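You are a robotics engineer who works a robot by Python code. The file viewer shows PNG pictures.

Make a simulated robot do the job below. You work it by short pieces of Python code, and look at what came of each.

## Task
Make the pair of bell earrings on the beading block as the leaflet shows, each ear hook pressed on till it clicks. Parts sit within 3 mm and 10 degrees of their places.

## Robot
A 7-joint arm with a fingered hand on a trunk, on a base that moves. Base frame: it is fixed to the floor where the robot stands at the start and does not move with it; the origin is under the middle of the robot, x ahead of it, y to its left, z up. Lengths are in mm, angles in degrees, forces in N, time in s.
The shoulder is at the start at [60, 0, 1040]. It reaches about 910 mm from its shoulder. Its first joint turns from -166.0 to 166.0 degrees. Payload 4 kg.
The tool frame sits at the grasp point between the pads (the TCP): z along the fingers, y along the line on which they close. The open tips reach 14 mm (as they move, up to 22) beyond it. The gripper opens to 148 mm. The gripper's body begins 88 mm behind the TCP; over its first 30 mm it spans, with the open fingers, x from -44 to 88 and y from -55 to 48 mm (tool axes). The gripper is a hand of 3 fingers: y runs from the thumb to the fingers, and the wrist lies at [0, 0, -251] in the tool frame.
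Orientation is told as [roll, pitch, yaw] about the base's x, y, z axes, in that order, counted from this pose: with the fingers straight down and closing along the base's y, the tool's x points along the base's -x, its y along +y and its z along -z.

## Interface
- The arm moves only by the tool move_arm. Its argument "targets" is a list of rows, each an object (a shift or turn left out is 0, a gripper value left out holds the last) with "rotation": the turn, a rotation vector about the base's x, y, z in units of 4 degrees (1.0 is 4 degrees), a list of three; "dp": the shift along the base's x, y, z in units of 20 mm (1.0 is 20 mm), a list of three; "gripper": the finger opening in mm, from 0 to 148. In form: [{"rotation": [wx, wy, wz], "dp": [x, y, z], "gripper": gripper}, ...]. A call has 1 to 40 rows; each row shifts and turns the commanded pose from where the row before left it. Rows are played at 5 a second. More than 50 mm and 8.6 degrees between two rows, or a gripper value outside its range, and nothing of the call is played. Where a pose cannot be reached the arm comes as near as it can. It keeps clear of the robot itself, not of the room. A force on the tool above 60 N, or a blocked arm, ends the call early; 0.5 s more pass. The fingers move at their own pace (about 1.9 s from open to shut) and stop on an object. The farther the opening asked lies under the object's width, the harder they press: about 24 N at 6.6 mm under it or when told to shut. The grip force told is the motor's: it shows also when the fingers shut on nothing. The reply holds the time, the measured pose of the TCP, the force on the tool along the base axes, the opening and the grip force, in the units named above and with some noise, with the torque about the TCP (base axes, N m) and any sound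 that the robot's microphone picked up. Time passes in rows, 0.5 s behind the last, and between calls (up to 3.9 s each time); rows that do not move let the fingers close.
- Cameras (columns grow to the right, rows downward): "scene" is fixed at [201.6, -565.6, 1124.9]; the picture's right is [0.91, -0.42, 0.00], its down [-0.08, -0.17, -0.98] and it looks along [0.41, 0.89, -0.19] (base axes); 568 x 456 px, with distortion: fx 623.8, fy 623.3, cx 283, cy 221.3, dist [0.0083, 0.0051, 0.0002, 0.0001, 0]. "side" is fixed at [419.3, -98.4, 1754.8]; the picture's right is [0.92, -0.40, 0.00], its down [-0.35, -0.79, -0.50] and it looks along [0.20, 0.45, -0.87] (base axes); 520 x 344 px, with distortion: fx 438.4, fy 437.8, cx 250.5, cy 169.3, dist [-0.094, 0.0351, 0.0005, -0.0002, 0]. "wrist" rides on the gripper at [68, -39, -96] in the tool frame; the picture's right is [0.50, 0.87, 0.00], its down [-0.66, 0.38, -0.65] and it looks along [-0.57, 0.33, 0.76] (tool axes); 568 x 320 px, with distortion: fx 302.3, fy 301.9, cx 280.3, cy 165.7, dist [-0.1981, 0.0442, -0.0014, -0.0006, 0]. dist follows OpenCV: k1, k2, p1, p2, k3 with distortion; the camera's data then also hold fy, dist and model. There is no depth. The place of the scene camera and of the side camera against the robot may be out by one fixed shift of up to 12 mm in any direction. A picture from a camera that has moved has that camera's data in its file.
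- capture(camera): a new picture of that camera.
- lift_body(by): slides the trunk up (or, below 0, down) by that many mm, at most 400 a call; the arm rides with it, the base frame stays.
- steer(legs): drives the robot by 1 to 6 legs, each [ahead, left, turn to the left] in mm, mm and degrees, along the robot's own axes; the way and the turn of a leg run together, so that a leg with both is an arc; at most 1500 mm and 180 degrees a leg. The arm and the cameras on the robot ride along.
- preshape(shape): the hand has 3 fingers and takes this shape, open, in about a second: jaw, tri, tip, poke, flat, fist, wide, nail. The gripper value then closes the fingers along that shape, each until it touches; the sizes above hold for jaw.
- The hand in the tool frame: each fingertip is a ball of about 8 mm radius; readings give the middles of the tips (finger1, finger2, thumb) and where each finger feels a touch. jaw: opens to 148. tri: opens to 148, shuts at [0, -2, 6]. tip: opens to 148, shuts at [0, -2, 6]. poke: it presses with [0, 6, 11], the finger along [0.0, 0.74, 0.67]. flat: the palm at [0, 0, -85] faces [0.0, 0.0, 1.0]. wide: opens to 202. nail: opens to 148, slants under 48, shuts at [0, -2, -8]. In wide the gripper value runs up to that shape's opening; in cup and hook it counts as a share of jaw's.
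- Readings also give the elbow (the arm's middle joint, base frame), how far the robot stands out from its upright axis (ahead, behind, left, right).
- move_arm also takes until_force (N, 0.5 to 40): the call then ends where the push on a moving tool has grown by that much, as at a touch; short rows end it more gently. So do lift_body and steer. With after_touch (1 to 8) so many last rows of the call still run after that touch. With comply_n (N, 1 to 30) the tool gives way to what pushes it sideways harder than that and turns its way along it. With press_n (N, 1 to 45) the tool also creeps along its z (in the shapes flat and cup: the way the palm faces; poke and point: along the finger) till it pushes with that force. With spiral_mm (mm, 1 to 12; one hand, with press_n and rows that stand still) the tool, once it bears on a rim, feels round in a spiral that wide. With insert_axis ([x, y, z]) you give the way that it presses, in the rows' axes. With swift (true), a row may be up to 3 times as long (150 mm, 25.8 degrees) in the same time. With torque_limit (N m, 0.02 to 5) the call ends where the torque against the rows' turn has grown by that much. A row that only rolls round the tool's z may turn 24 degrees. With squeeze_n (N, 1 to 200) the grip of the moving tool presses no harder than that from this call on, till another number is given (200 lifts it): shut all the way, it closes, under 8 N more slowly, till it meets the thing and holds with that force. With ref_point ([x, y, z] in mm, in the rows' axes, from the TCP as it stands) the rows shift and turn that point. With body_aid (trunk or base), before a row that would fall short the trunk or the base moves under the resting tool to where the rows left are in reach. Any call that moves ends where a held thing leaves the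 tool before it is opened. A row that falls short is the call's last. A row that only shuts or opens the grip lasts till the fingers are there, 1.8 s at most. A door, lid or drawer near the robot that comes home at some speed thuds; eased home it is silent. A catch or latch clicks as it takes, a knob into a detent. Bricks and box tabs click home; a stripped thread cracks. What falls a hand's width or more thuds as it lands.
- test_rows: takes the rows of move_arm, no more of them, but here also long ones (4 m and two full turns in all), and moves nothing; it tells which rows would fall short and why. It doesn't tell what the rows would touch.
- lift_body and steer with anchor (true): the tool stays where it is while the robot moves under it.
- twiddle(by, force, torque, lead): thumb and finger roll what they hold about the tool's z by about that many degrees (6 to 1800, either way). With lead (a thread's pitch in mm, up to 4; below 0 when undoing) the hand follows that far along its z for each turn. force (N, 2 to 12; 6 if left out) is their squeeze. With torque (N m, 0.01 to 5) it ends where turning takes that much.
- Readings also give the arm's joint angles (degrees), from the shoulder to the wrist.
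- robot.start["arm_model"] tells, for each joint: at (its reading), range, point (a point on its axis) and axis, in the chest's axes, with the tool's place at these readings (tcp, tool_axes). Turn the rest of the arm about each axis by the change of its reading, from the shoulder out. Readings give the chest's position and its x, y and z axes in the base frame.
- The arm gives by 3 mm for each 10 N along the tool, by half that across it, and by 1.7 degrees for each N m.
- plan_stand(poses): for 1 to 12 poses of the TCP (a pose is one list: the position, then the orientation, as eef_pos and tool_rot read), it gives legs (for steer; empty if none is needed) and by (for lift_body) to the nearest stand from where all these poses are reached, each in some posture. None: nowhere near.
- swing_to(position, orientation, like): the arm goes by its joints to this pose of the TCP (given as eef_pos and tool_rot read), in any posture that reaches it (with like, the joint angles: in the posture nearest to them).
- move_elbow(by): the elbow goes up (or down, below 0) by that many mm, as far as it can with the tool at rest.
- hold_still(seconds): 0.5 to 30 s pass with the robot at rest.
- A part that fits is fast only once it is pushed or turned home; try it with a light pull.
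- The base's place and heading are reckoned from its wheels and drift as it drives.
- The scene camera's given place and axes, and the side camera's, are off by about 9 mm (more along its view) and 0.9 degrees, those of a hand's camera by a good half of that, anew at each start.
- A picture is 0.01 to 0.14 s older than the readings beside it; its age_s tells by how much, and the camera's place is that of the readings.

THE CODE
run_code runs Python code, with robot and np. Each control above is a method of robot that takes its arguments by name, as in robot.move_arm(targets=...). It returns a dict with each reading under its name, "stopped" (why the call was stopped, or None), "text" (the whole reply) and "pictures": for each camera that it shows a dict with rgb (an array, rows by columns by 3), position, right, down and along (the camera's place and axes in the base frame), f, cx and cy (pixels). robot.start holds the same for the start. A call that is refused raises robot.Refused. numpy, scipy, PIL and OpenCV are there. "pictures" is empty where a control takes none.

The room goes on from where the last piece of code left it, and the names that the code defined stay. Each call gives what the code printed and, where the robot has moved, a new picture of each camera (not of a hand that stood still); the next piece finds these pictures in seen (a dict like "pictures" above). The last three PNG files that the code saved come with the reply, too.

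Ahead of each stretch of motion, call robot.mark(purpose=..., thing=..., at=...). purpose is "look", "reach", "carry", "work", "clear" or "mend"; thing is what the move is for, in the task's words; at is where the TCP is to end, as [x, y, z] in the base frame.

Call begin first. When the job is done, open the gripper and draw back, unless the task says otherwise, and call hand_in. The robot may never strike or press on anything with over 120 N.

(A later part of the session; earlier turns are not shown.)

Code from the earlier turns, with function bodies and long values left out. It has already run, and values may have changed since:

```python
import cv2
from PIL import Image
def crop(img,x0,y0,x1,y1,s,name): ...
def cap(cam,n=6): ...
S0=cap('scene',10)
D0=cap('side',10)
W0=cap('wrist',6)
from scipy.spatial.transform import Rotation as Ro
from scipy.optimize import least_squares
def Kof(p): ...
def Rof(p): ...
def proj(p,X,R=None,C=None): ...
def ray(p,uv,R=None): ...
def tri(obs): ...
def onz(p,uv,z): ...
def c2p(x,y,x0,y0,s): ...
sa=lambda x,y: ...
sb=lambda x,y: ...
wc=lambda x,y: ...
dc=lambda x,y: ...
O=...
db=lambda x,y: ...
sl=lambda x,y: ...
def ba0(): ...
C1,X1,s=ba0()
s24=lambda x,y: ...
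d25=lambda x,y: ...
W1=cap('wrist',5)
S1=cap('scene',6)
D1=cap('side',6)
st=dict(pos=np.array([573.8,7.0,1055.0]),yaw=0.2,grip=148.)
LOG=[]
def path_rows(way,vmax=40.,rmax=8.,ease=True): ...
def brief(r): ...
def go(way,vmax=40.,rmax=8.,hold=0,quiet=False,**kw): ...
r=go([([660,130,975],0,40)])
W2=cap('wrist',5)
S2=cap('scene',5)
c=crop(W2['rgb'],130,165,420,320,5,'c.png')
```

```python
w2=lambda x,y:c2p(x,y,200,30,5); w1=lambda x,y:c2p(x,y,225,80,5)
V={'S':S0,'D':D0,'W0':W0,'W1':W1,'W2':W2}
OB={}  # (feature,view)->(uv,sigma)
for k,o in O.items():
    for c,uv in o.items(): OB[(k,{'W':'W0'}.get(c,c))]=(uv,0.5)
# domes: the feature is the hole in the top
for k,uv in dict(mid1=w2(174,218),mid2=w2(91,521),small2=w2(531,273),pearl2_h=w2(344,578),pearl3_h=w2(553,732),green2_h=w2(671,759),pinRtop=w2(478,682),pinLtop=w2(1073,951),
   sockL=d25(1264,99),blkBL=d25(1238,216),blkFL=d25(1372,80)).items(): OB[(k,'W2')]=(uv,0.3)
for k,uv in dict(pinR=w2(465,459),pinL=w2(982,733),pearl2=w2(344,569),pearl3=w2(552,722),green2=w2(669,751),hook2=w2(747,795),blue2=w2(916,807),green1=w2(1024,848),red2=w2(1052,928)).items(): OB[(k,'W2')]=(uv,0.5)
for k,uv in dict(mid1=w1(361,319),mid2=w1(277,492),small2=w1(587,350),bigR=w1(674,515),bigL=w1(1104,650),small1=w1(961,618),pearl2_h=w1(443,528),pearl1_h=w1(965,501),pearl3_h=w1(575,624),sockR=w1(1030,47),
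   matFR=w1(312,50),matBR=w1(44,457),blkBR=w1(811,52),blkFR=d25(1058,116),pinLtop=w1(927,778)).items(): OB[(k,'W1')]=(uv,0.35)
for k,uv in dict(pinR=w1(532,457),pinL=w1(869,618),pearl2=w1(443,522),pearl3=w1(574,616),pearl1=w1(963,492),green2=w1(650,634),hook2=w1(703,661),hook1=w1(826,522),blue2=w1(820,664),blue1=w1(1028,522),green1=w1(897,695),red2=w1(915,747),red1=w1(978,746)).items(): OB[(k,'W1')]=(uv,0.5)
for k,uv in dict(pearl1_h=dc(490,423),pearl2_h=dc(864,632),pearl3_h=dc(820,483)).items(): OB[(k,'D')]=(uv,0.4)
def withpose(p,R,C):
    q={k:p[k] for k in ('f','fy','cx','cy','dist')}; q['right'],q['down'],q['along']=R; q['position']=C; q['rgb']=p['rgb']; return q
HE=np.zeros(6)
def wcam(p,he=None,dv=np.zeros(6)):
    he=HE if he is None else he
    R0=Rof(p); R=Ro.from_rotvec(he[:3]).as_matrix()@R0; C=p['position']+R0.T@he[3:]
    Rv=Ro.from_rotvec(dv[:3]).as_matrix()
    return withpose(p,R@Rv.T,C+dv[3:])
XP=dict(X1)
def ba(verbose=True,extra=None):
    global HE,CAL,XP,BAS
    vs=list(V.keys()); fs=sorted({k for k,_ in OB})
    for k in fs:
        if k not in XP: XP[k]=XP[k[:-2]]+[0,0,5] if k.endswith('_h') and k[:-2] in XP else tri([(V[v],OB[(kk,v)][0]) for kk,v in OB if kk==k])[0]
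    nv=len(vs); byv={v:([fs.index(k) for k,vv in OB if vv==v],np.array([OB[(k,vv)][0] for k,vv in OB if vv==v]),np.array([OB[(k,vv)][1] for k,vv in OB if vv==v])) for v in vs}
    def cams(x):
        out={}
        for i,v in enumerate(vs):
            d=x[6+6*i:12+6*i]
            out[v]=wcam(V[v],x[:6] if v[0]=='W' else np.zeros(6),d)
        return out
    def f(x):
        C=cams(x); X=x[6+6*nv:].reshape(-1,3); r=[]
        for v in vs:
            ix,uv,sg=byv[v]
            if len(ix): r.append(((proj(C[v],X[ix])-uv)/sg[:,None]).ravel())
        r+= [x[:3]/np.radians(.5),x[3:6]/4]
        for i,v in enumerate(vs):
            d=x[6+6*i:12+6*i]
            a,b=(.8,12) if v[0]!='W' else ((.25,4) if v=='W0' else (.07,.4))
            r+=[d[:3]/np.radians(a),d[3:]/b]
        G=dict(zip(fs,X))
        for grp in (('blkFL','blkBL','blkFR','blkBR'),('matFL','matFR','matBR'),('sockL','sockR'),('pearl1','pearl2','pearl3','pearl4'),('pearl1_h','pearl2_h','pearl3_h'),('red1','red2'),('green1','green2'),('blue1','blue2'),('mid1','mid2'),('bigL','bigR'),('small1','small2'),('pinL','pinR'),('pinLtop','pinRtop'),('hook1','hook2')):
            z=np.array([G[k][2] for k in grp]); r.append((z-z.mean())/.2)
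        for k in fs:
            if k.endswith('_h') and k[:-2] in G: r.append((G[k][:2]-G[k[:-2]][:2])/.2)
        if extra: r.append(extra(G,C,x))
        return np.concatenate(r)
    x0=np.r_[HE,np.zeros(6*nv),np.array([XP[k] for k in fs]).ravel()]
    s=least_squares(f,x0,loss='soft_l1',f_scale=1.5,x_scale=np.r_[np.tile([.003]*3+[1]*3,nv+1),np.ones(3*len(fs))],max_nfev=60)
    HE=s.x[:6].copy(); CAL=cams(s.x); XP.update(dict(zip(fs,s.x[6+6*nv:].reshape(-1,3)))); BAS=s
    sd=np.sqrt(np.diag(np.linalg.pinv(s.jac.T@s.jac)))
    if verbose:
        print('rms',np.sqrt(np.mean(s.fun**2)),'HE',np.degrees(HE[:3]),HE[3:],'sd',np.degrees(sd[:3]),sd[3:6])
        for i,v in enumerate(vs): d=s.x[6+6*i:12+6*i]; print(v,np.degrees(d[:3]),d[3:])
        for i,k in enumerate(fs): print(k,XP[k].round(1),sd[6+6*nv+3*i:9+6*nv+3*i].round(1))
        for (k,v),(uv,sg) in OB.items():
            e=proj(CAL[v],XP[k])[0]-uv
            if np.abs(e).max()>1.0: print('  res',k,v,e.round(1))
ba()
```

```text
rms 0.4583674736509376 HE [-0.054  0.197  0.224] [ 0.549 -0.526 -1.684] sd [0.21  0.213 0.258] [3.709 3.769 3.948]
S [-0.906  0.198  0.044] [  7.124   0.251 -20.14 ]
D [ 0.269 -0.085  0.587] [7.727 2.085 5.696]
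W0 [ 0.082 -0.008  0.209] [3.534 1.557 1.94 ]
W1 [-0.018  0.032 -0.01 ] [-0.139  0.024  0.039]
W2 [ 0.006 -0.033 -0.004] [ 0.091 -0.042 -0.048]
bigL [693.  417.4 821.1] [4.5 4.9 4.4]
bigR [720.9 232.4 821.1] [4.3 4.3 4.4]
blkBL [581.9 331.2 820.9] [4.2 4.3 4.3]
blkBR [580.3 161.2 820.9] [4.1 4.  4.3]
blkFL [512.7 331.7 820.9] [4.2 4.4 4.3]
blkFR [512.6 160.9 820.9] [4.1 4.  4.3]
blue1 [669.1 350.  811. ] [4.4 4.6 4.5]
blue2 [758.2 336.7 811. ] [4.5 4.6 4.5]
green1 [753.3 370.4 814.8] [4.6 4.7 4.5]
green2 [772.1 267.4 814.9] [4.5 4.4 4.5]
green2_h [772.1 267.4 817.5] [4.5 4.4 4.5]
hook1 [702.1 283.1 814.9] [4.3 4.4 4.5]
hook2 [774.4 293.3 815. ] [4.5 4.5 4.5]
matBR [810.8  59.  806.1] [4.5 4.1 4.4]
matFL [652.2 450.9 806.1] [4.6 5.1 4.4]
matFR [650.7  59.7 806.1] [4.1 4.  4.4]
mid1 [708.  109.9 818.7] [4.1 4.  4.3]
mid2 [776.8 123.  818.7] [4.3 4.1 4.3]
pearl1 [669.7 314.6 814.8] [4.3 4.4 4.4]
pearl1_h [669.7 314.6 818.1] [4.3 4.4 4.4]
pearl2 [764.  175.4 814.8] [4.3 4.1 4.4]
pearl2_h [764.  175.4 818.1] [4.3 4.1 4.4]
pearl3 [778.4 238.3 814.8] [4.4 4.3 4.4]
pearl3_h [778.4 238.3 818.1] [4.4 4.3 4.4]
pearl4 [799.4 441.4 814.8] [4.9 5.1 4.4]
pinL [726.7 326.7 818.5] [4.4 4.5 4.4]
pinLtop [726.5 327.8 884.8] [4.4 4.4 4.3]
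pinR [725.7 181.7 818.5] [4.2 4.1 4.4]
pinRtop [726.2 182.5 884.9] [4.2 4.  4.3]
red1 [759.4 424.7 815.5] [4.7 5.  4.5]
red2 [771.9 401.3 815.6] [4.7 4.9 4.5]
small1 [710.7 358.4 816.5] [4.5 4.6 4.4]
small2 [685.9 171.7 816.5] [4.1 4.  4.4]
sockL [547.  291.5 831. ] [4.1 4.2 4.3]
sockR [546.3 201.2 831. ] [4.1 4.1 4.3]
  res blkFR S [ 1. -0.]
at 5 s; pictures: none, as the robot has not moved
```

```python
robot.mark(purpose='reach',thing='right head pin',at=[726,182,915])
r=go([([726,182,915],35,24)],hold=1)
W3=cap('wrist',6); S3=cap('scene',6); D3=cap('side',3)
print(W3['position'],W3['right'],W3['down'],W3['along'])
crop(W3['rgb'],0,0,568,320,2.5,'a.png'); crop(S3['rgb'],320,100,460,310,6,'b.png')
```

```text
cmd [726. 182. 915.  35.  24.]
{'t': 6.6, 'stopped': None, 'eef_pos': [725.2, 184.2, 914.4], 'tool_rot': [0.1, -0.1, 35.0], 'contact_force': [0.7, 0.5, -0.1], 'gripper_width': 24.1, 'finger_force': 0.1}
   fingertips: [[16.4, 10.5, 5.3], [-17.3, 9.7, 5.5], [0.2, -20.4, 6.1]]
   joint angles: [8.6, 28.1, 19.0, 98.5, -10.6, 55.1, -110.4]
   joints allow a turn about the tool's z of: [340.0, -100.0]
   chest position: [198.3, 132.8, 1040.5]
[ 693.1  112.1 1010.9] [-0.906  0.423 -0.001] [0.32  0.686 0.654] [ 0.278  0.592 -0.757]
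at 7 s; pictures: scene, wrist, side, a.png, b.png
```

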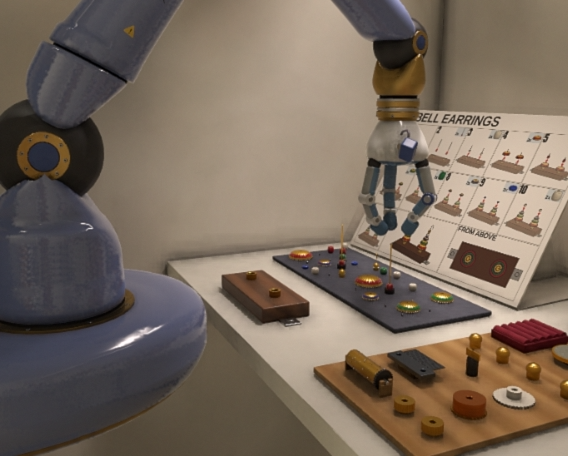

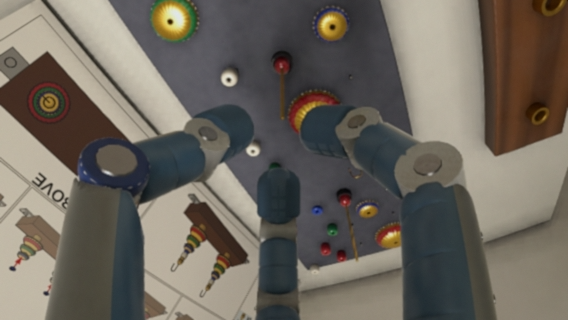

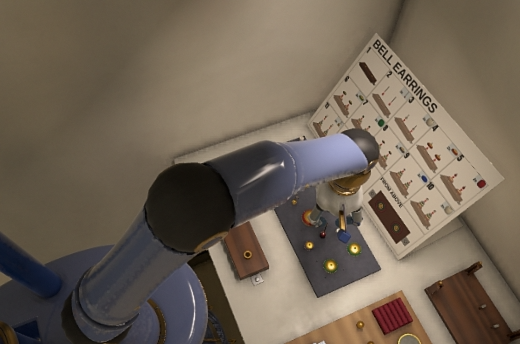

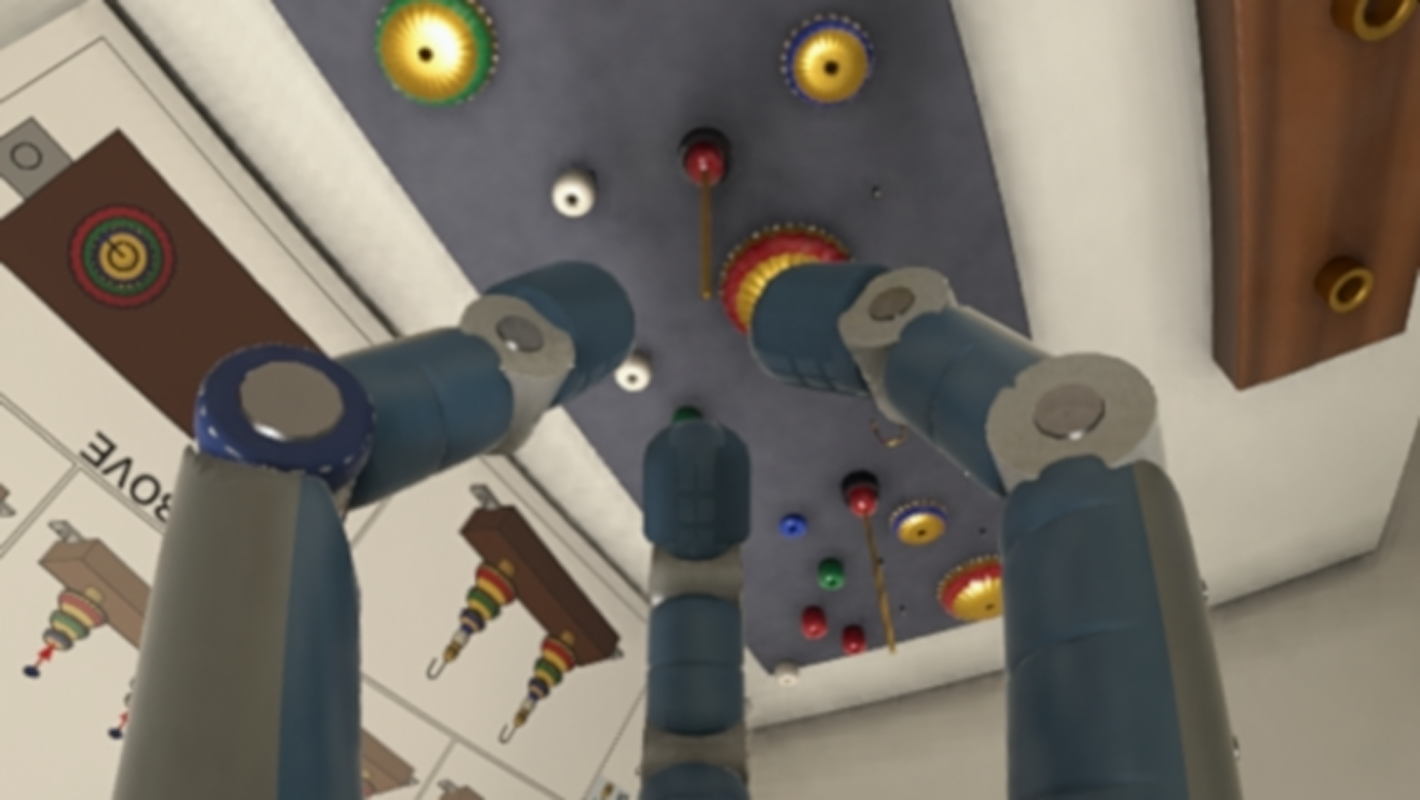

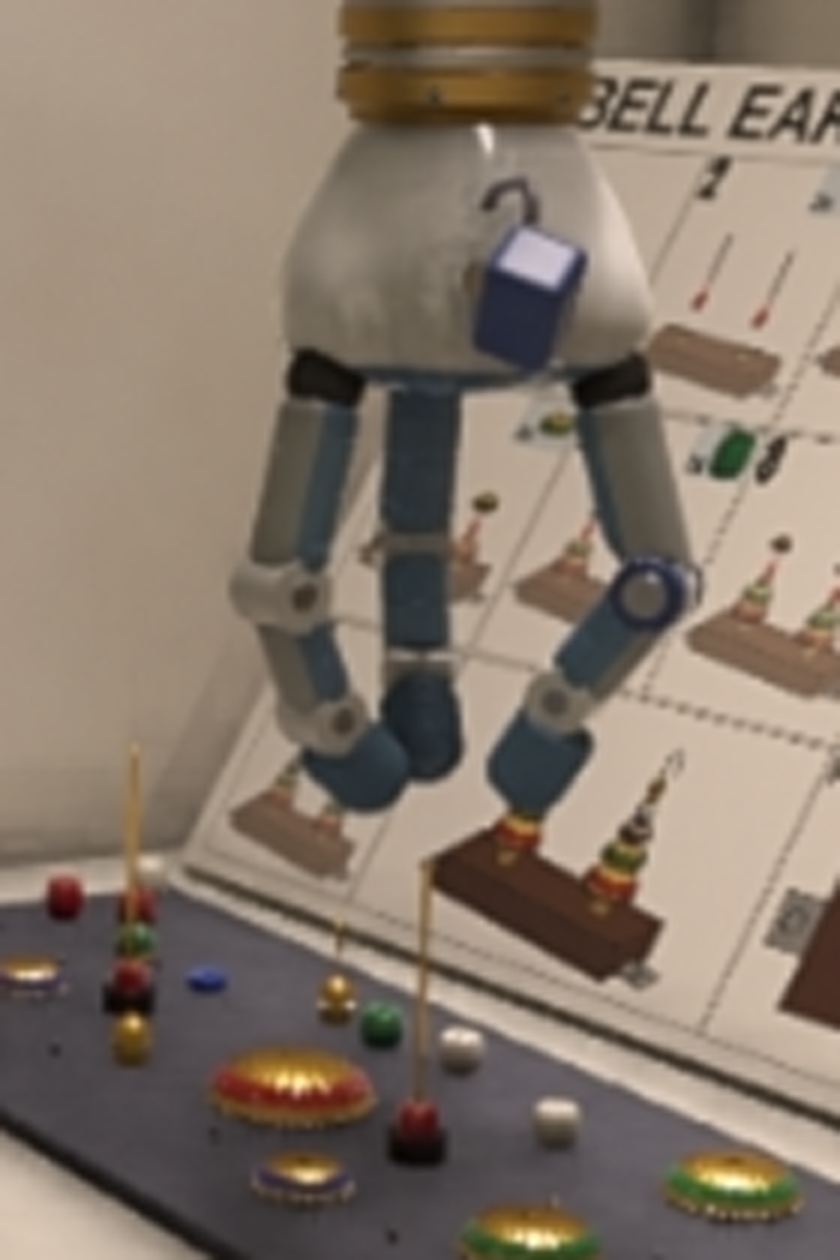

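```python
crop(W3['rgb'],140,0,380,170,6,'a.png'); crop(W3['rgb'],290,160,430,285,8,'b.png'); crop(W3['rgb'],470,0,568,170,7,'c.png')
```

```text
at 7 s; pictures: a.png, b.png, c.png
```

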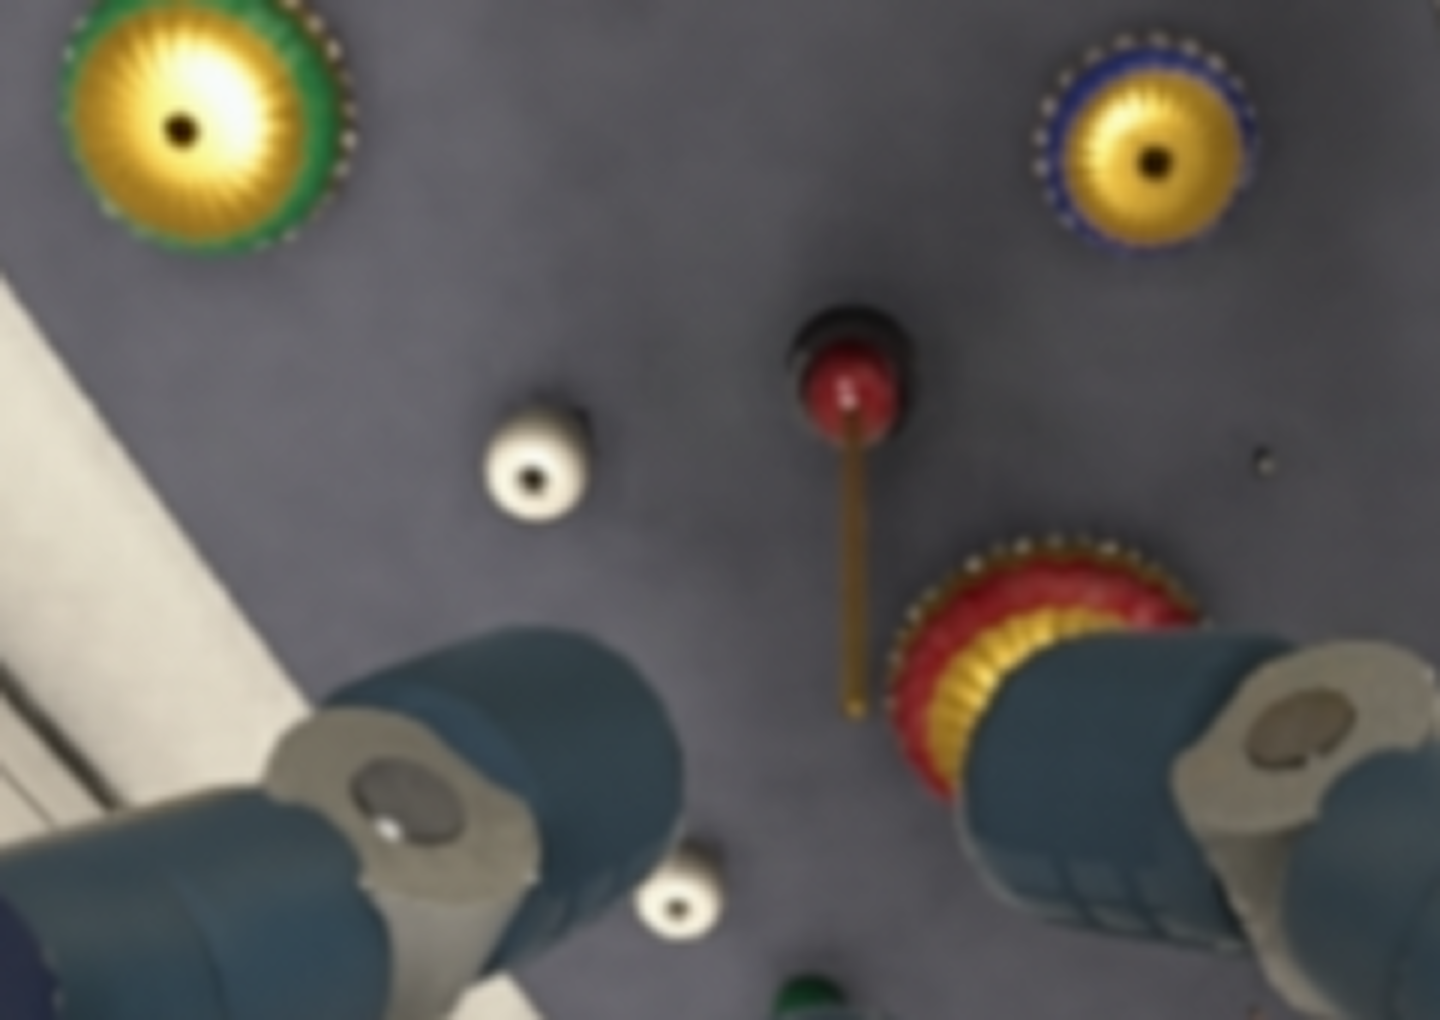

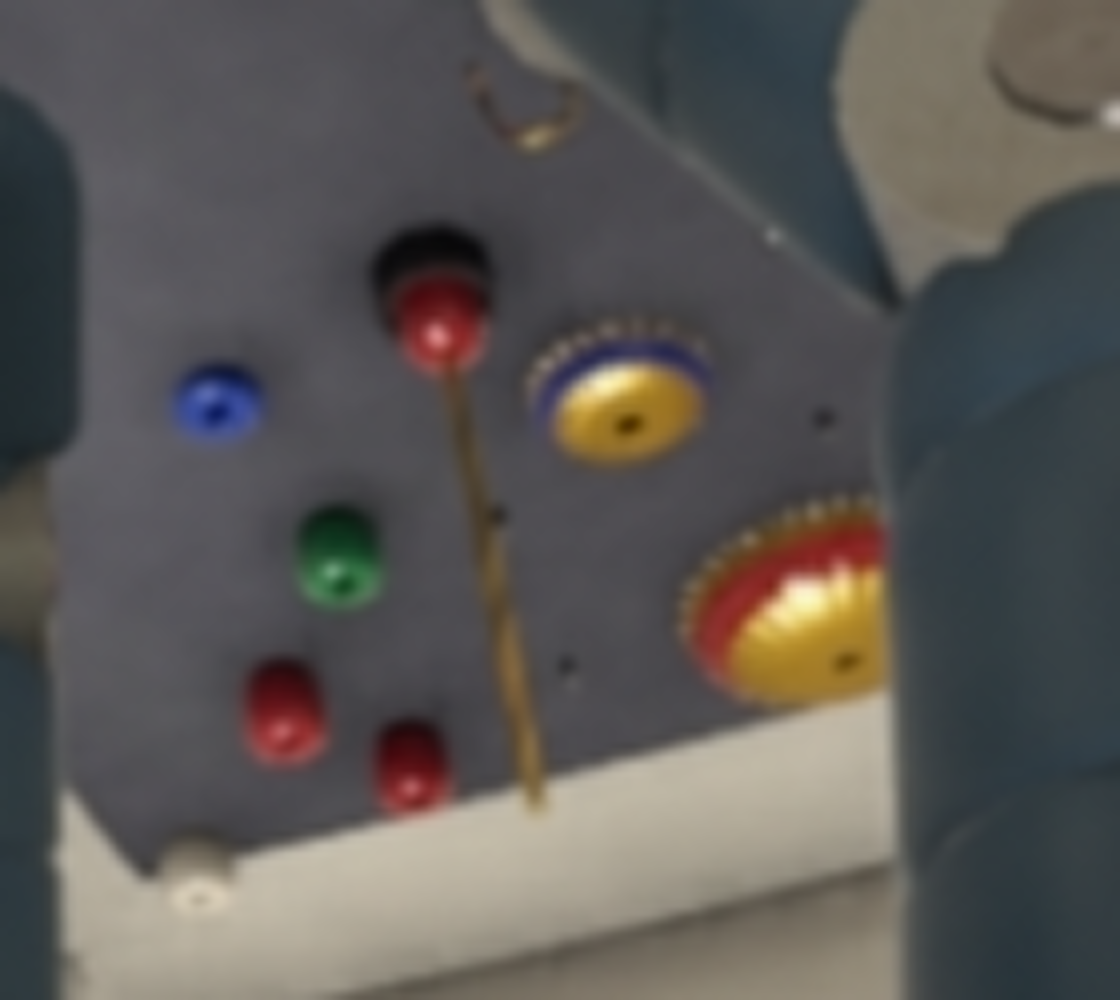

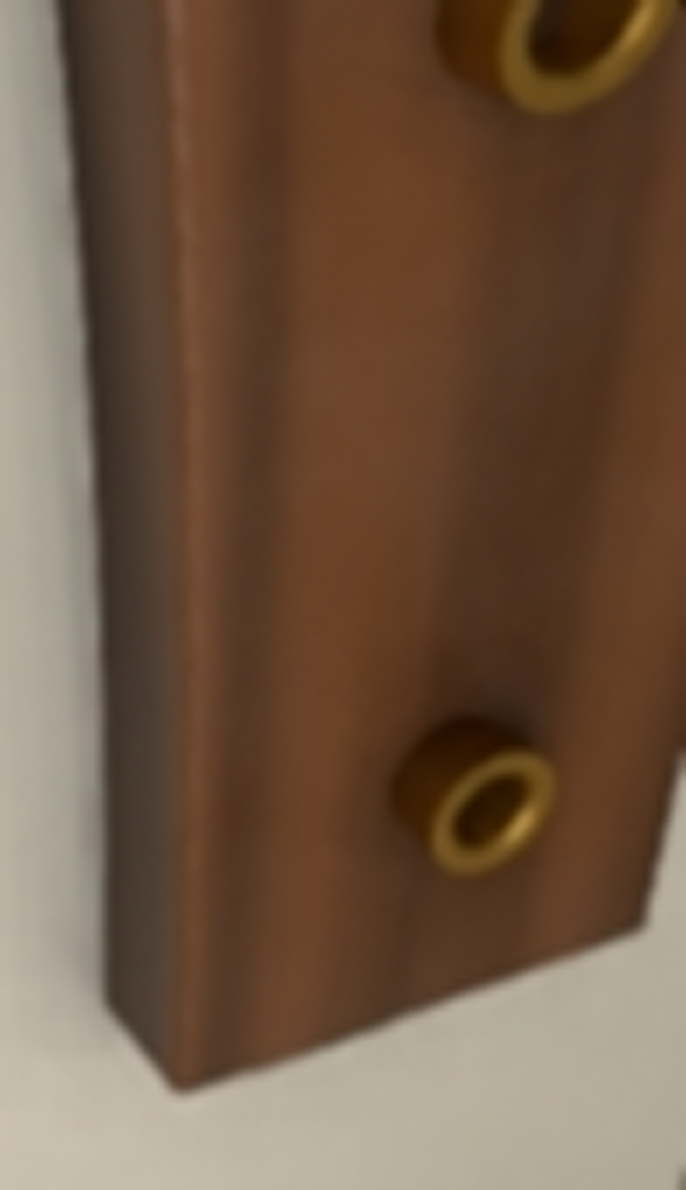

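```python
a3=lambda x,y:c2p(x,y,140,0,6); b3=lambda x,y:c2p(x,y,290,160,8); c3=lambda x,y:c2p(x,y,470,0,7)
V['W3']=W3
for k,uv in dict(mid2=a3(181,130),small2=a3(1154,162),pearl2_h=a3(533,479),pearl3_h=a3(678,908),pinRtop=a3(855,709),small1=b3(628,424),bigL=b3(847,661),pinLtop=b3(537,805),sockL=c3(493,812),blkBL=c3(181,1094),blkFL=c3(645,930)).items(): OB[(k,'W3')]=(uv,0.3)
for k,uv in dict(pinR=a3(852,391),pearl2=a3(538,460),pinL=b3(441,324),blue2=b3(218,404),green1=b3(339,556),red2=b3(285,712),red1=b3(412,767),pearl4=b3(197,877)).items(): OB[(k,'W3')]=(uv,0.5)
ba()
def Rtool(yaw,roll=0,pitch=0): return Ro.from_euler('xyz',[roll,pitch,yaw],degrees=True).as_matrix()@np.diag([-1.,1,-1])
# nominal camera in the tool frame, from the start picture
Rct=Rof(W1)@Rtool(0.2)
print(Rct)
for W in (W0,W1,W2,W3): print((Rof(W).T@Rct).round(4).tolist())
def tcp_of(W):
    Rt=Rof(W).T@Rct; return W['position']-Rt@np.array([68,-39,-96.]),Rt
for W in (W0,W1,W2,W3): print(tcp_of(W)[0])
def overlay(img,x0,y0,x1,y1,s,curves=(),pts=(),name='a.png',gain=1.):
    c=cv2.resize(np.clip(img[y0:y1,x0:x1].astype(np.float32)*gain,0,255),None,fx=s,fy=s,interpolation=cv2.INTER_CUBIC); c=np.ascontiguousarray(np.clip(c,0,255).astype(np.uint8))
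    T=lambda uv:(((np.atleast_2d(uv)-[x0,y0]+.5)*s-.5)*16).round().astype(np.int32)
    for uv,col in curves: cv2.polylines(c,[T(uv)],False,col,1,cv2.LINE_AA,4)
    for uv,col in pts:
        for q in T(uv): cv2.circle(c,tuple(int(a) for a in q),40,col,1,cv2.LINE_AA,4)
    if name: Image.fromarray(c).save(name)
    return c
def ballsil(cam,X,r):
    d=X-cam['position']; d=d/np.linalg.norm(d); a=np.cross(d,[0.1,0.2,1]); a/=np.linalg.norm(a); b=np.cross(d,a); t=np.linspace(0,2*np.pi,60)[:,None]
    return proj(cam,X+r*(np.cos(t)*a+np.sin(t)*b))
def circ(cam,X,r):
    t=np.linspace(0,2*np.pi,60); return proj(cam,np.array(X)+np.c_[r*np.cos(t),r*np.sin(t),0*t])
T3,Rt3=tcp_of(W3); c=wcam(W3); tips=np.array(st['r']['fingertips'])@Rt3.T+T3
overlay(W3['rgb'],180,70,380,250,6,[(ballsil(c,x,8),(255,255,0)) for x in tips]+[(proj(c,[T3+[0,0,0],T3-[0,0,100]]),(0,255,0))],name='a.png',gain=1.5)
c=CAL['S']
overlay(S3['rgb'],350,170,440,260,10,[(ballsil(c,x,8),(255,255,0)) for x in tips]+[(proj(c,[T3+[0,0,100],T3-[0,0,100]]),(0,255,0))],name='b.png',gain=1.3)
```

```text
rms 0.4788021142559974 HE [-0.099  0.179  0.191] [-0.248 -1.313 -2.318] sd [0.141 0.177 0.221] [1.426 2.852 3.222]
S [-0.905  0.299 -0.005] [  5.517  -1.842 -19.746]
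D [ 0.326 -0.091  0.537] [ 6.402 -0.102  6.252]
W0 [0.082 0.024 0.189] [3.158 1.362 2.09 ]
W1 [-0.027  0.046 -0.028] [-0.174 -0.05  -0.008]
W2 [-0.003 -0.024 -0.019] [ 0.099  0.042 -0.286]
W3 [ 0.027 -0.008  0.034] [ 0.029 -0.003  0.28 ]
bigL [693.1 417.6 820.1] [1.5 1.8 4.3]
bigR [720.5 231.5 820.1] [1.5 1.6 4.3]
blkBL [581.1 330.3 820.4] [1.1 1.3 4.3]
blkBR [579.6 160.1 820.3] [1.3 1.4 4.3]
blkFL [512.  331.  820.3] [1.1 1.4 4.3]
blkFR [511.8 159.9 820.3] [1.2 1.4 4.3]
blue1 [668.8 349.6 809.8] [1.5 1.8 4.4]
blue2 [758.2 336.5 809.8] [1.6 1.8 4.4]
green1 [753.2 369.9 813.5] [1.6 1.9 4.4]
green2 [772.1 266.7 813.5] [1.7 1.7 4.4]
green2_h [772.  266.8 816.2] [1.7 1.7 4.4]
hook1 [701.8 282.5 813.7] [1.5 1.7 4.4]
hook2 [774.3 292.6 813.8] [1.7 1.8 4.4]
matBR [810.4  57.7 805. ] [2.  1.9 4.3]
matFL [652.  450.8 805. ] [1.7 2.3 4.3]
matFR [650.1  58.6 805. ] [1.5 1.5 4.3]
mid1 [707.6 108.8 817.5] [1.5 1.5 4.3]
mid2 [776.7 121.9 817.5] [1.6 1.7 4.3]
pearl1 [669.3 313.9 813.7] [1.3 1.6 4.3]
pearl1_h [669.3 313.9 817.4] [1.3 1.6 4.3]
pearl2 [763.4 174.3 813.7] [1.5 1.6 4.3]
pearl2_h [763.4 174.4 817.4] [1.5 1.6 4.3]
pearl3 [778.  237.4 813.7] [1.6 1.6 4.3]
pearl3_h [778.  237.3 817.4] [1.5 1.6 4.3]
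pearl4 [799.9 441.1 813.7] [1.9 2.2 4.3]
pinL [726.6 326.3 817.3] [1.5 1.6 4.3]
pinLtop [726.4 327.1 883.7] [1.4 1.5 4.2]
pinR [725.5 180.7 817.3] [1.4 1.5 4.3]
pinRtop [725.7 181.5 883.9] [1.4 1.4 4.2]
red1 [759.3 424.2 814.3] [1.7 2.1 4.4]
red2 [771.8 401.  814.3] [1.7 2.  4.4]
small1 [710.5 357.7 815.2] [1.4 1.6 4.3]
small2 [685.6 170.8 815.2] [1.3 1.4 4.3]
sockL [546.3 291.  830.2] [1.1 1.3 4.3]
sockR [545.6 200.4 830.2] [1.2 1.3 4.3]
  res blkFR S [ 1.  -0.1]
[[ 0.5    0.866 -0.   ]
 [-0.656  0.378 -0.653]
 [-0.566  0.326  0.758]]
[[-1.0, -0.0012, 0.0], [-0.0012, 1.0, -0.0003], [-0.0, -0.0003, -1.0]]
[[-1.0, -0.0035, -0.0], [-0.0035, 1.0, 0.0], [-0.0, 0.0, -1.0]]
[[-1.0, -0.0033, 0.001], [-0.0033, 1.0, 0.0017], [-0.001, 0.0017, -1.0]]
[[-0.8194, -0.5733, 0.0017], [-0.5733, 0.8194, 0.0008], [-0.0018, -0.0003, -1.0]]
[ 375.454 -127.645 1055.39 ]
[ 574.463    6.737 1057.1  ]
[660.964 130.592 976.035]
[726.621 183.113 915.012]
at 7 s; pictures: a.png, b.png
```

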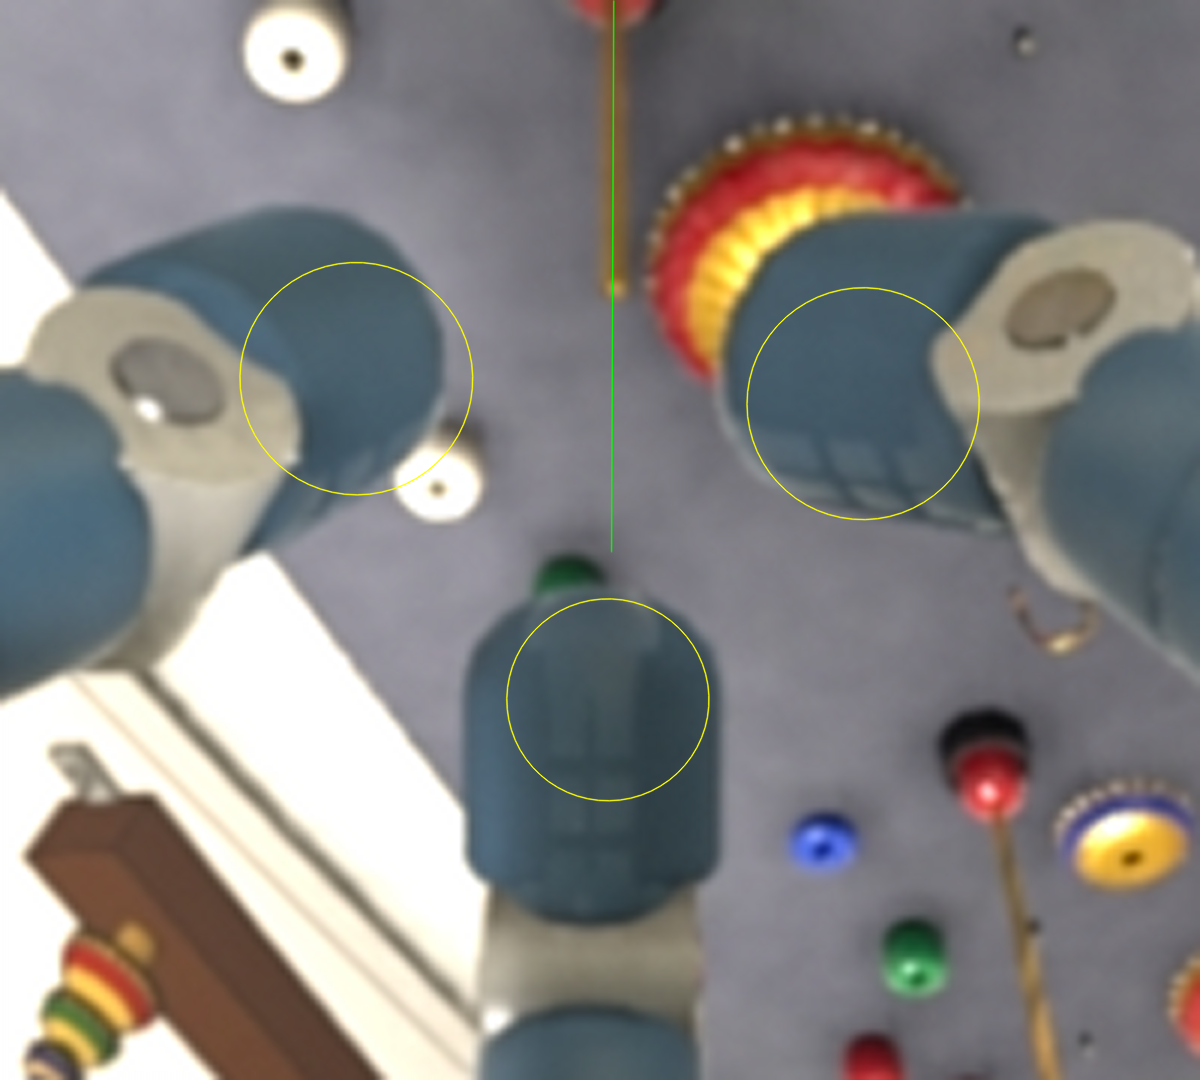

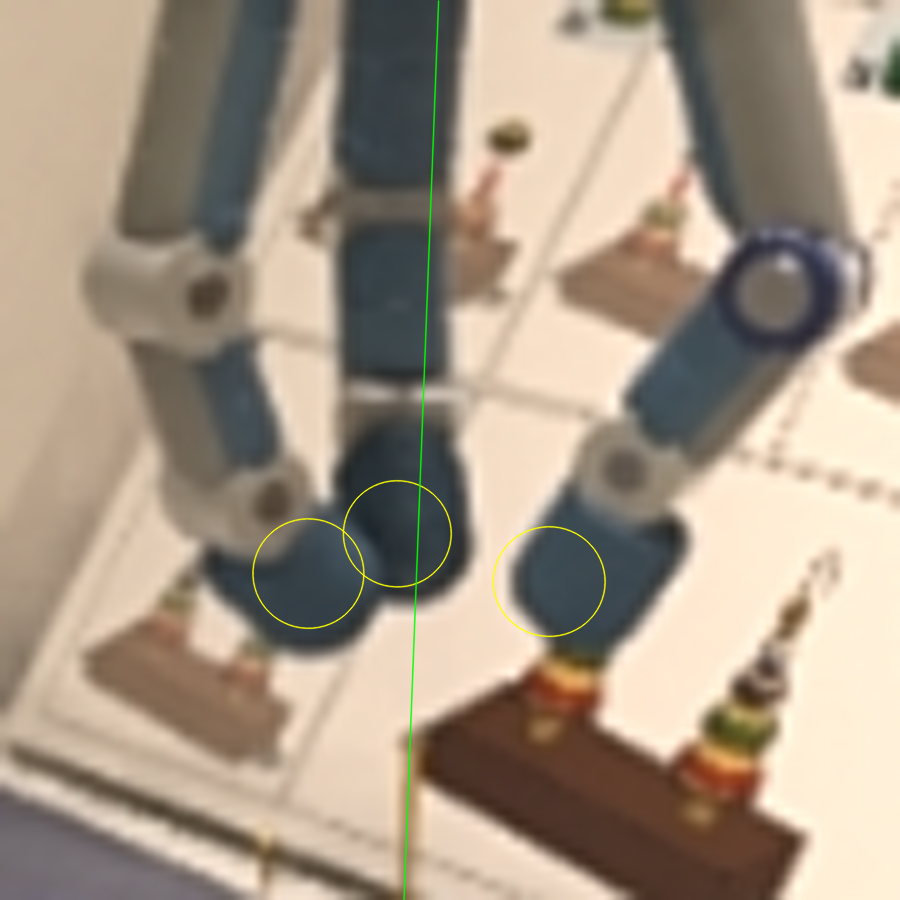

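```python
robot.mark(purpose='reach',thing='right head pin',at=[723.6,181.1,851])
r=go([([723.6,181.1,900],35,20),([723.6,181.1,851],35,10)],vmax=25,hold=1)
W4=cap('wrist',6); S4=cap('scene',6)
print(tcp_of(W4)[0])
crop(W4['rgb'],0,0,568,320,2.5,'a.png'); crop(W4['rgb'],200,60,360,220,7,'b.png'); crop(S4['rgb'],350,220,440,310,10,'c.png')
```

```text
cmd [723.6 181.1 851.   35.   10. ]
{'t': 8.1, 'stopped': None, 'eef_pos': [723.1, 181.5, 850.8], 'tool_rot': [0.1, -0.2, 34.8], 'contact_force': [-0.6, -0.5, -0.1], 'gripper_width': 11.5, 'finger_force': 9.7}
   fingertips: [[4.5, 3.0, 1.5], [-4.7, 3.0, 2.3], [-1.0, -9.4, 3.8]]
   touch: [[1.0, -2.2, 3.3], [0.0, -2.1, 2.4], [-0.3, -3.8, 2.4]]
   joint angles: [7.6, 33.8, 17.4, 102.2, -13.2, 45.9, -108.4]
   joints allow a turn about the tool's z of: [340.0, -100.0]
   chest position: [198.4, 132.8, 1040.5]
[723.56  180.655 851.541]
at 8 s; pictures: scene, wrist, side, a.png, b.png, c.png
```

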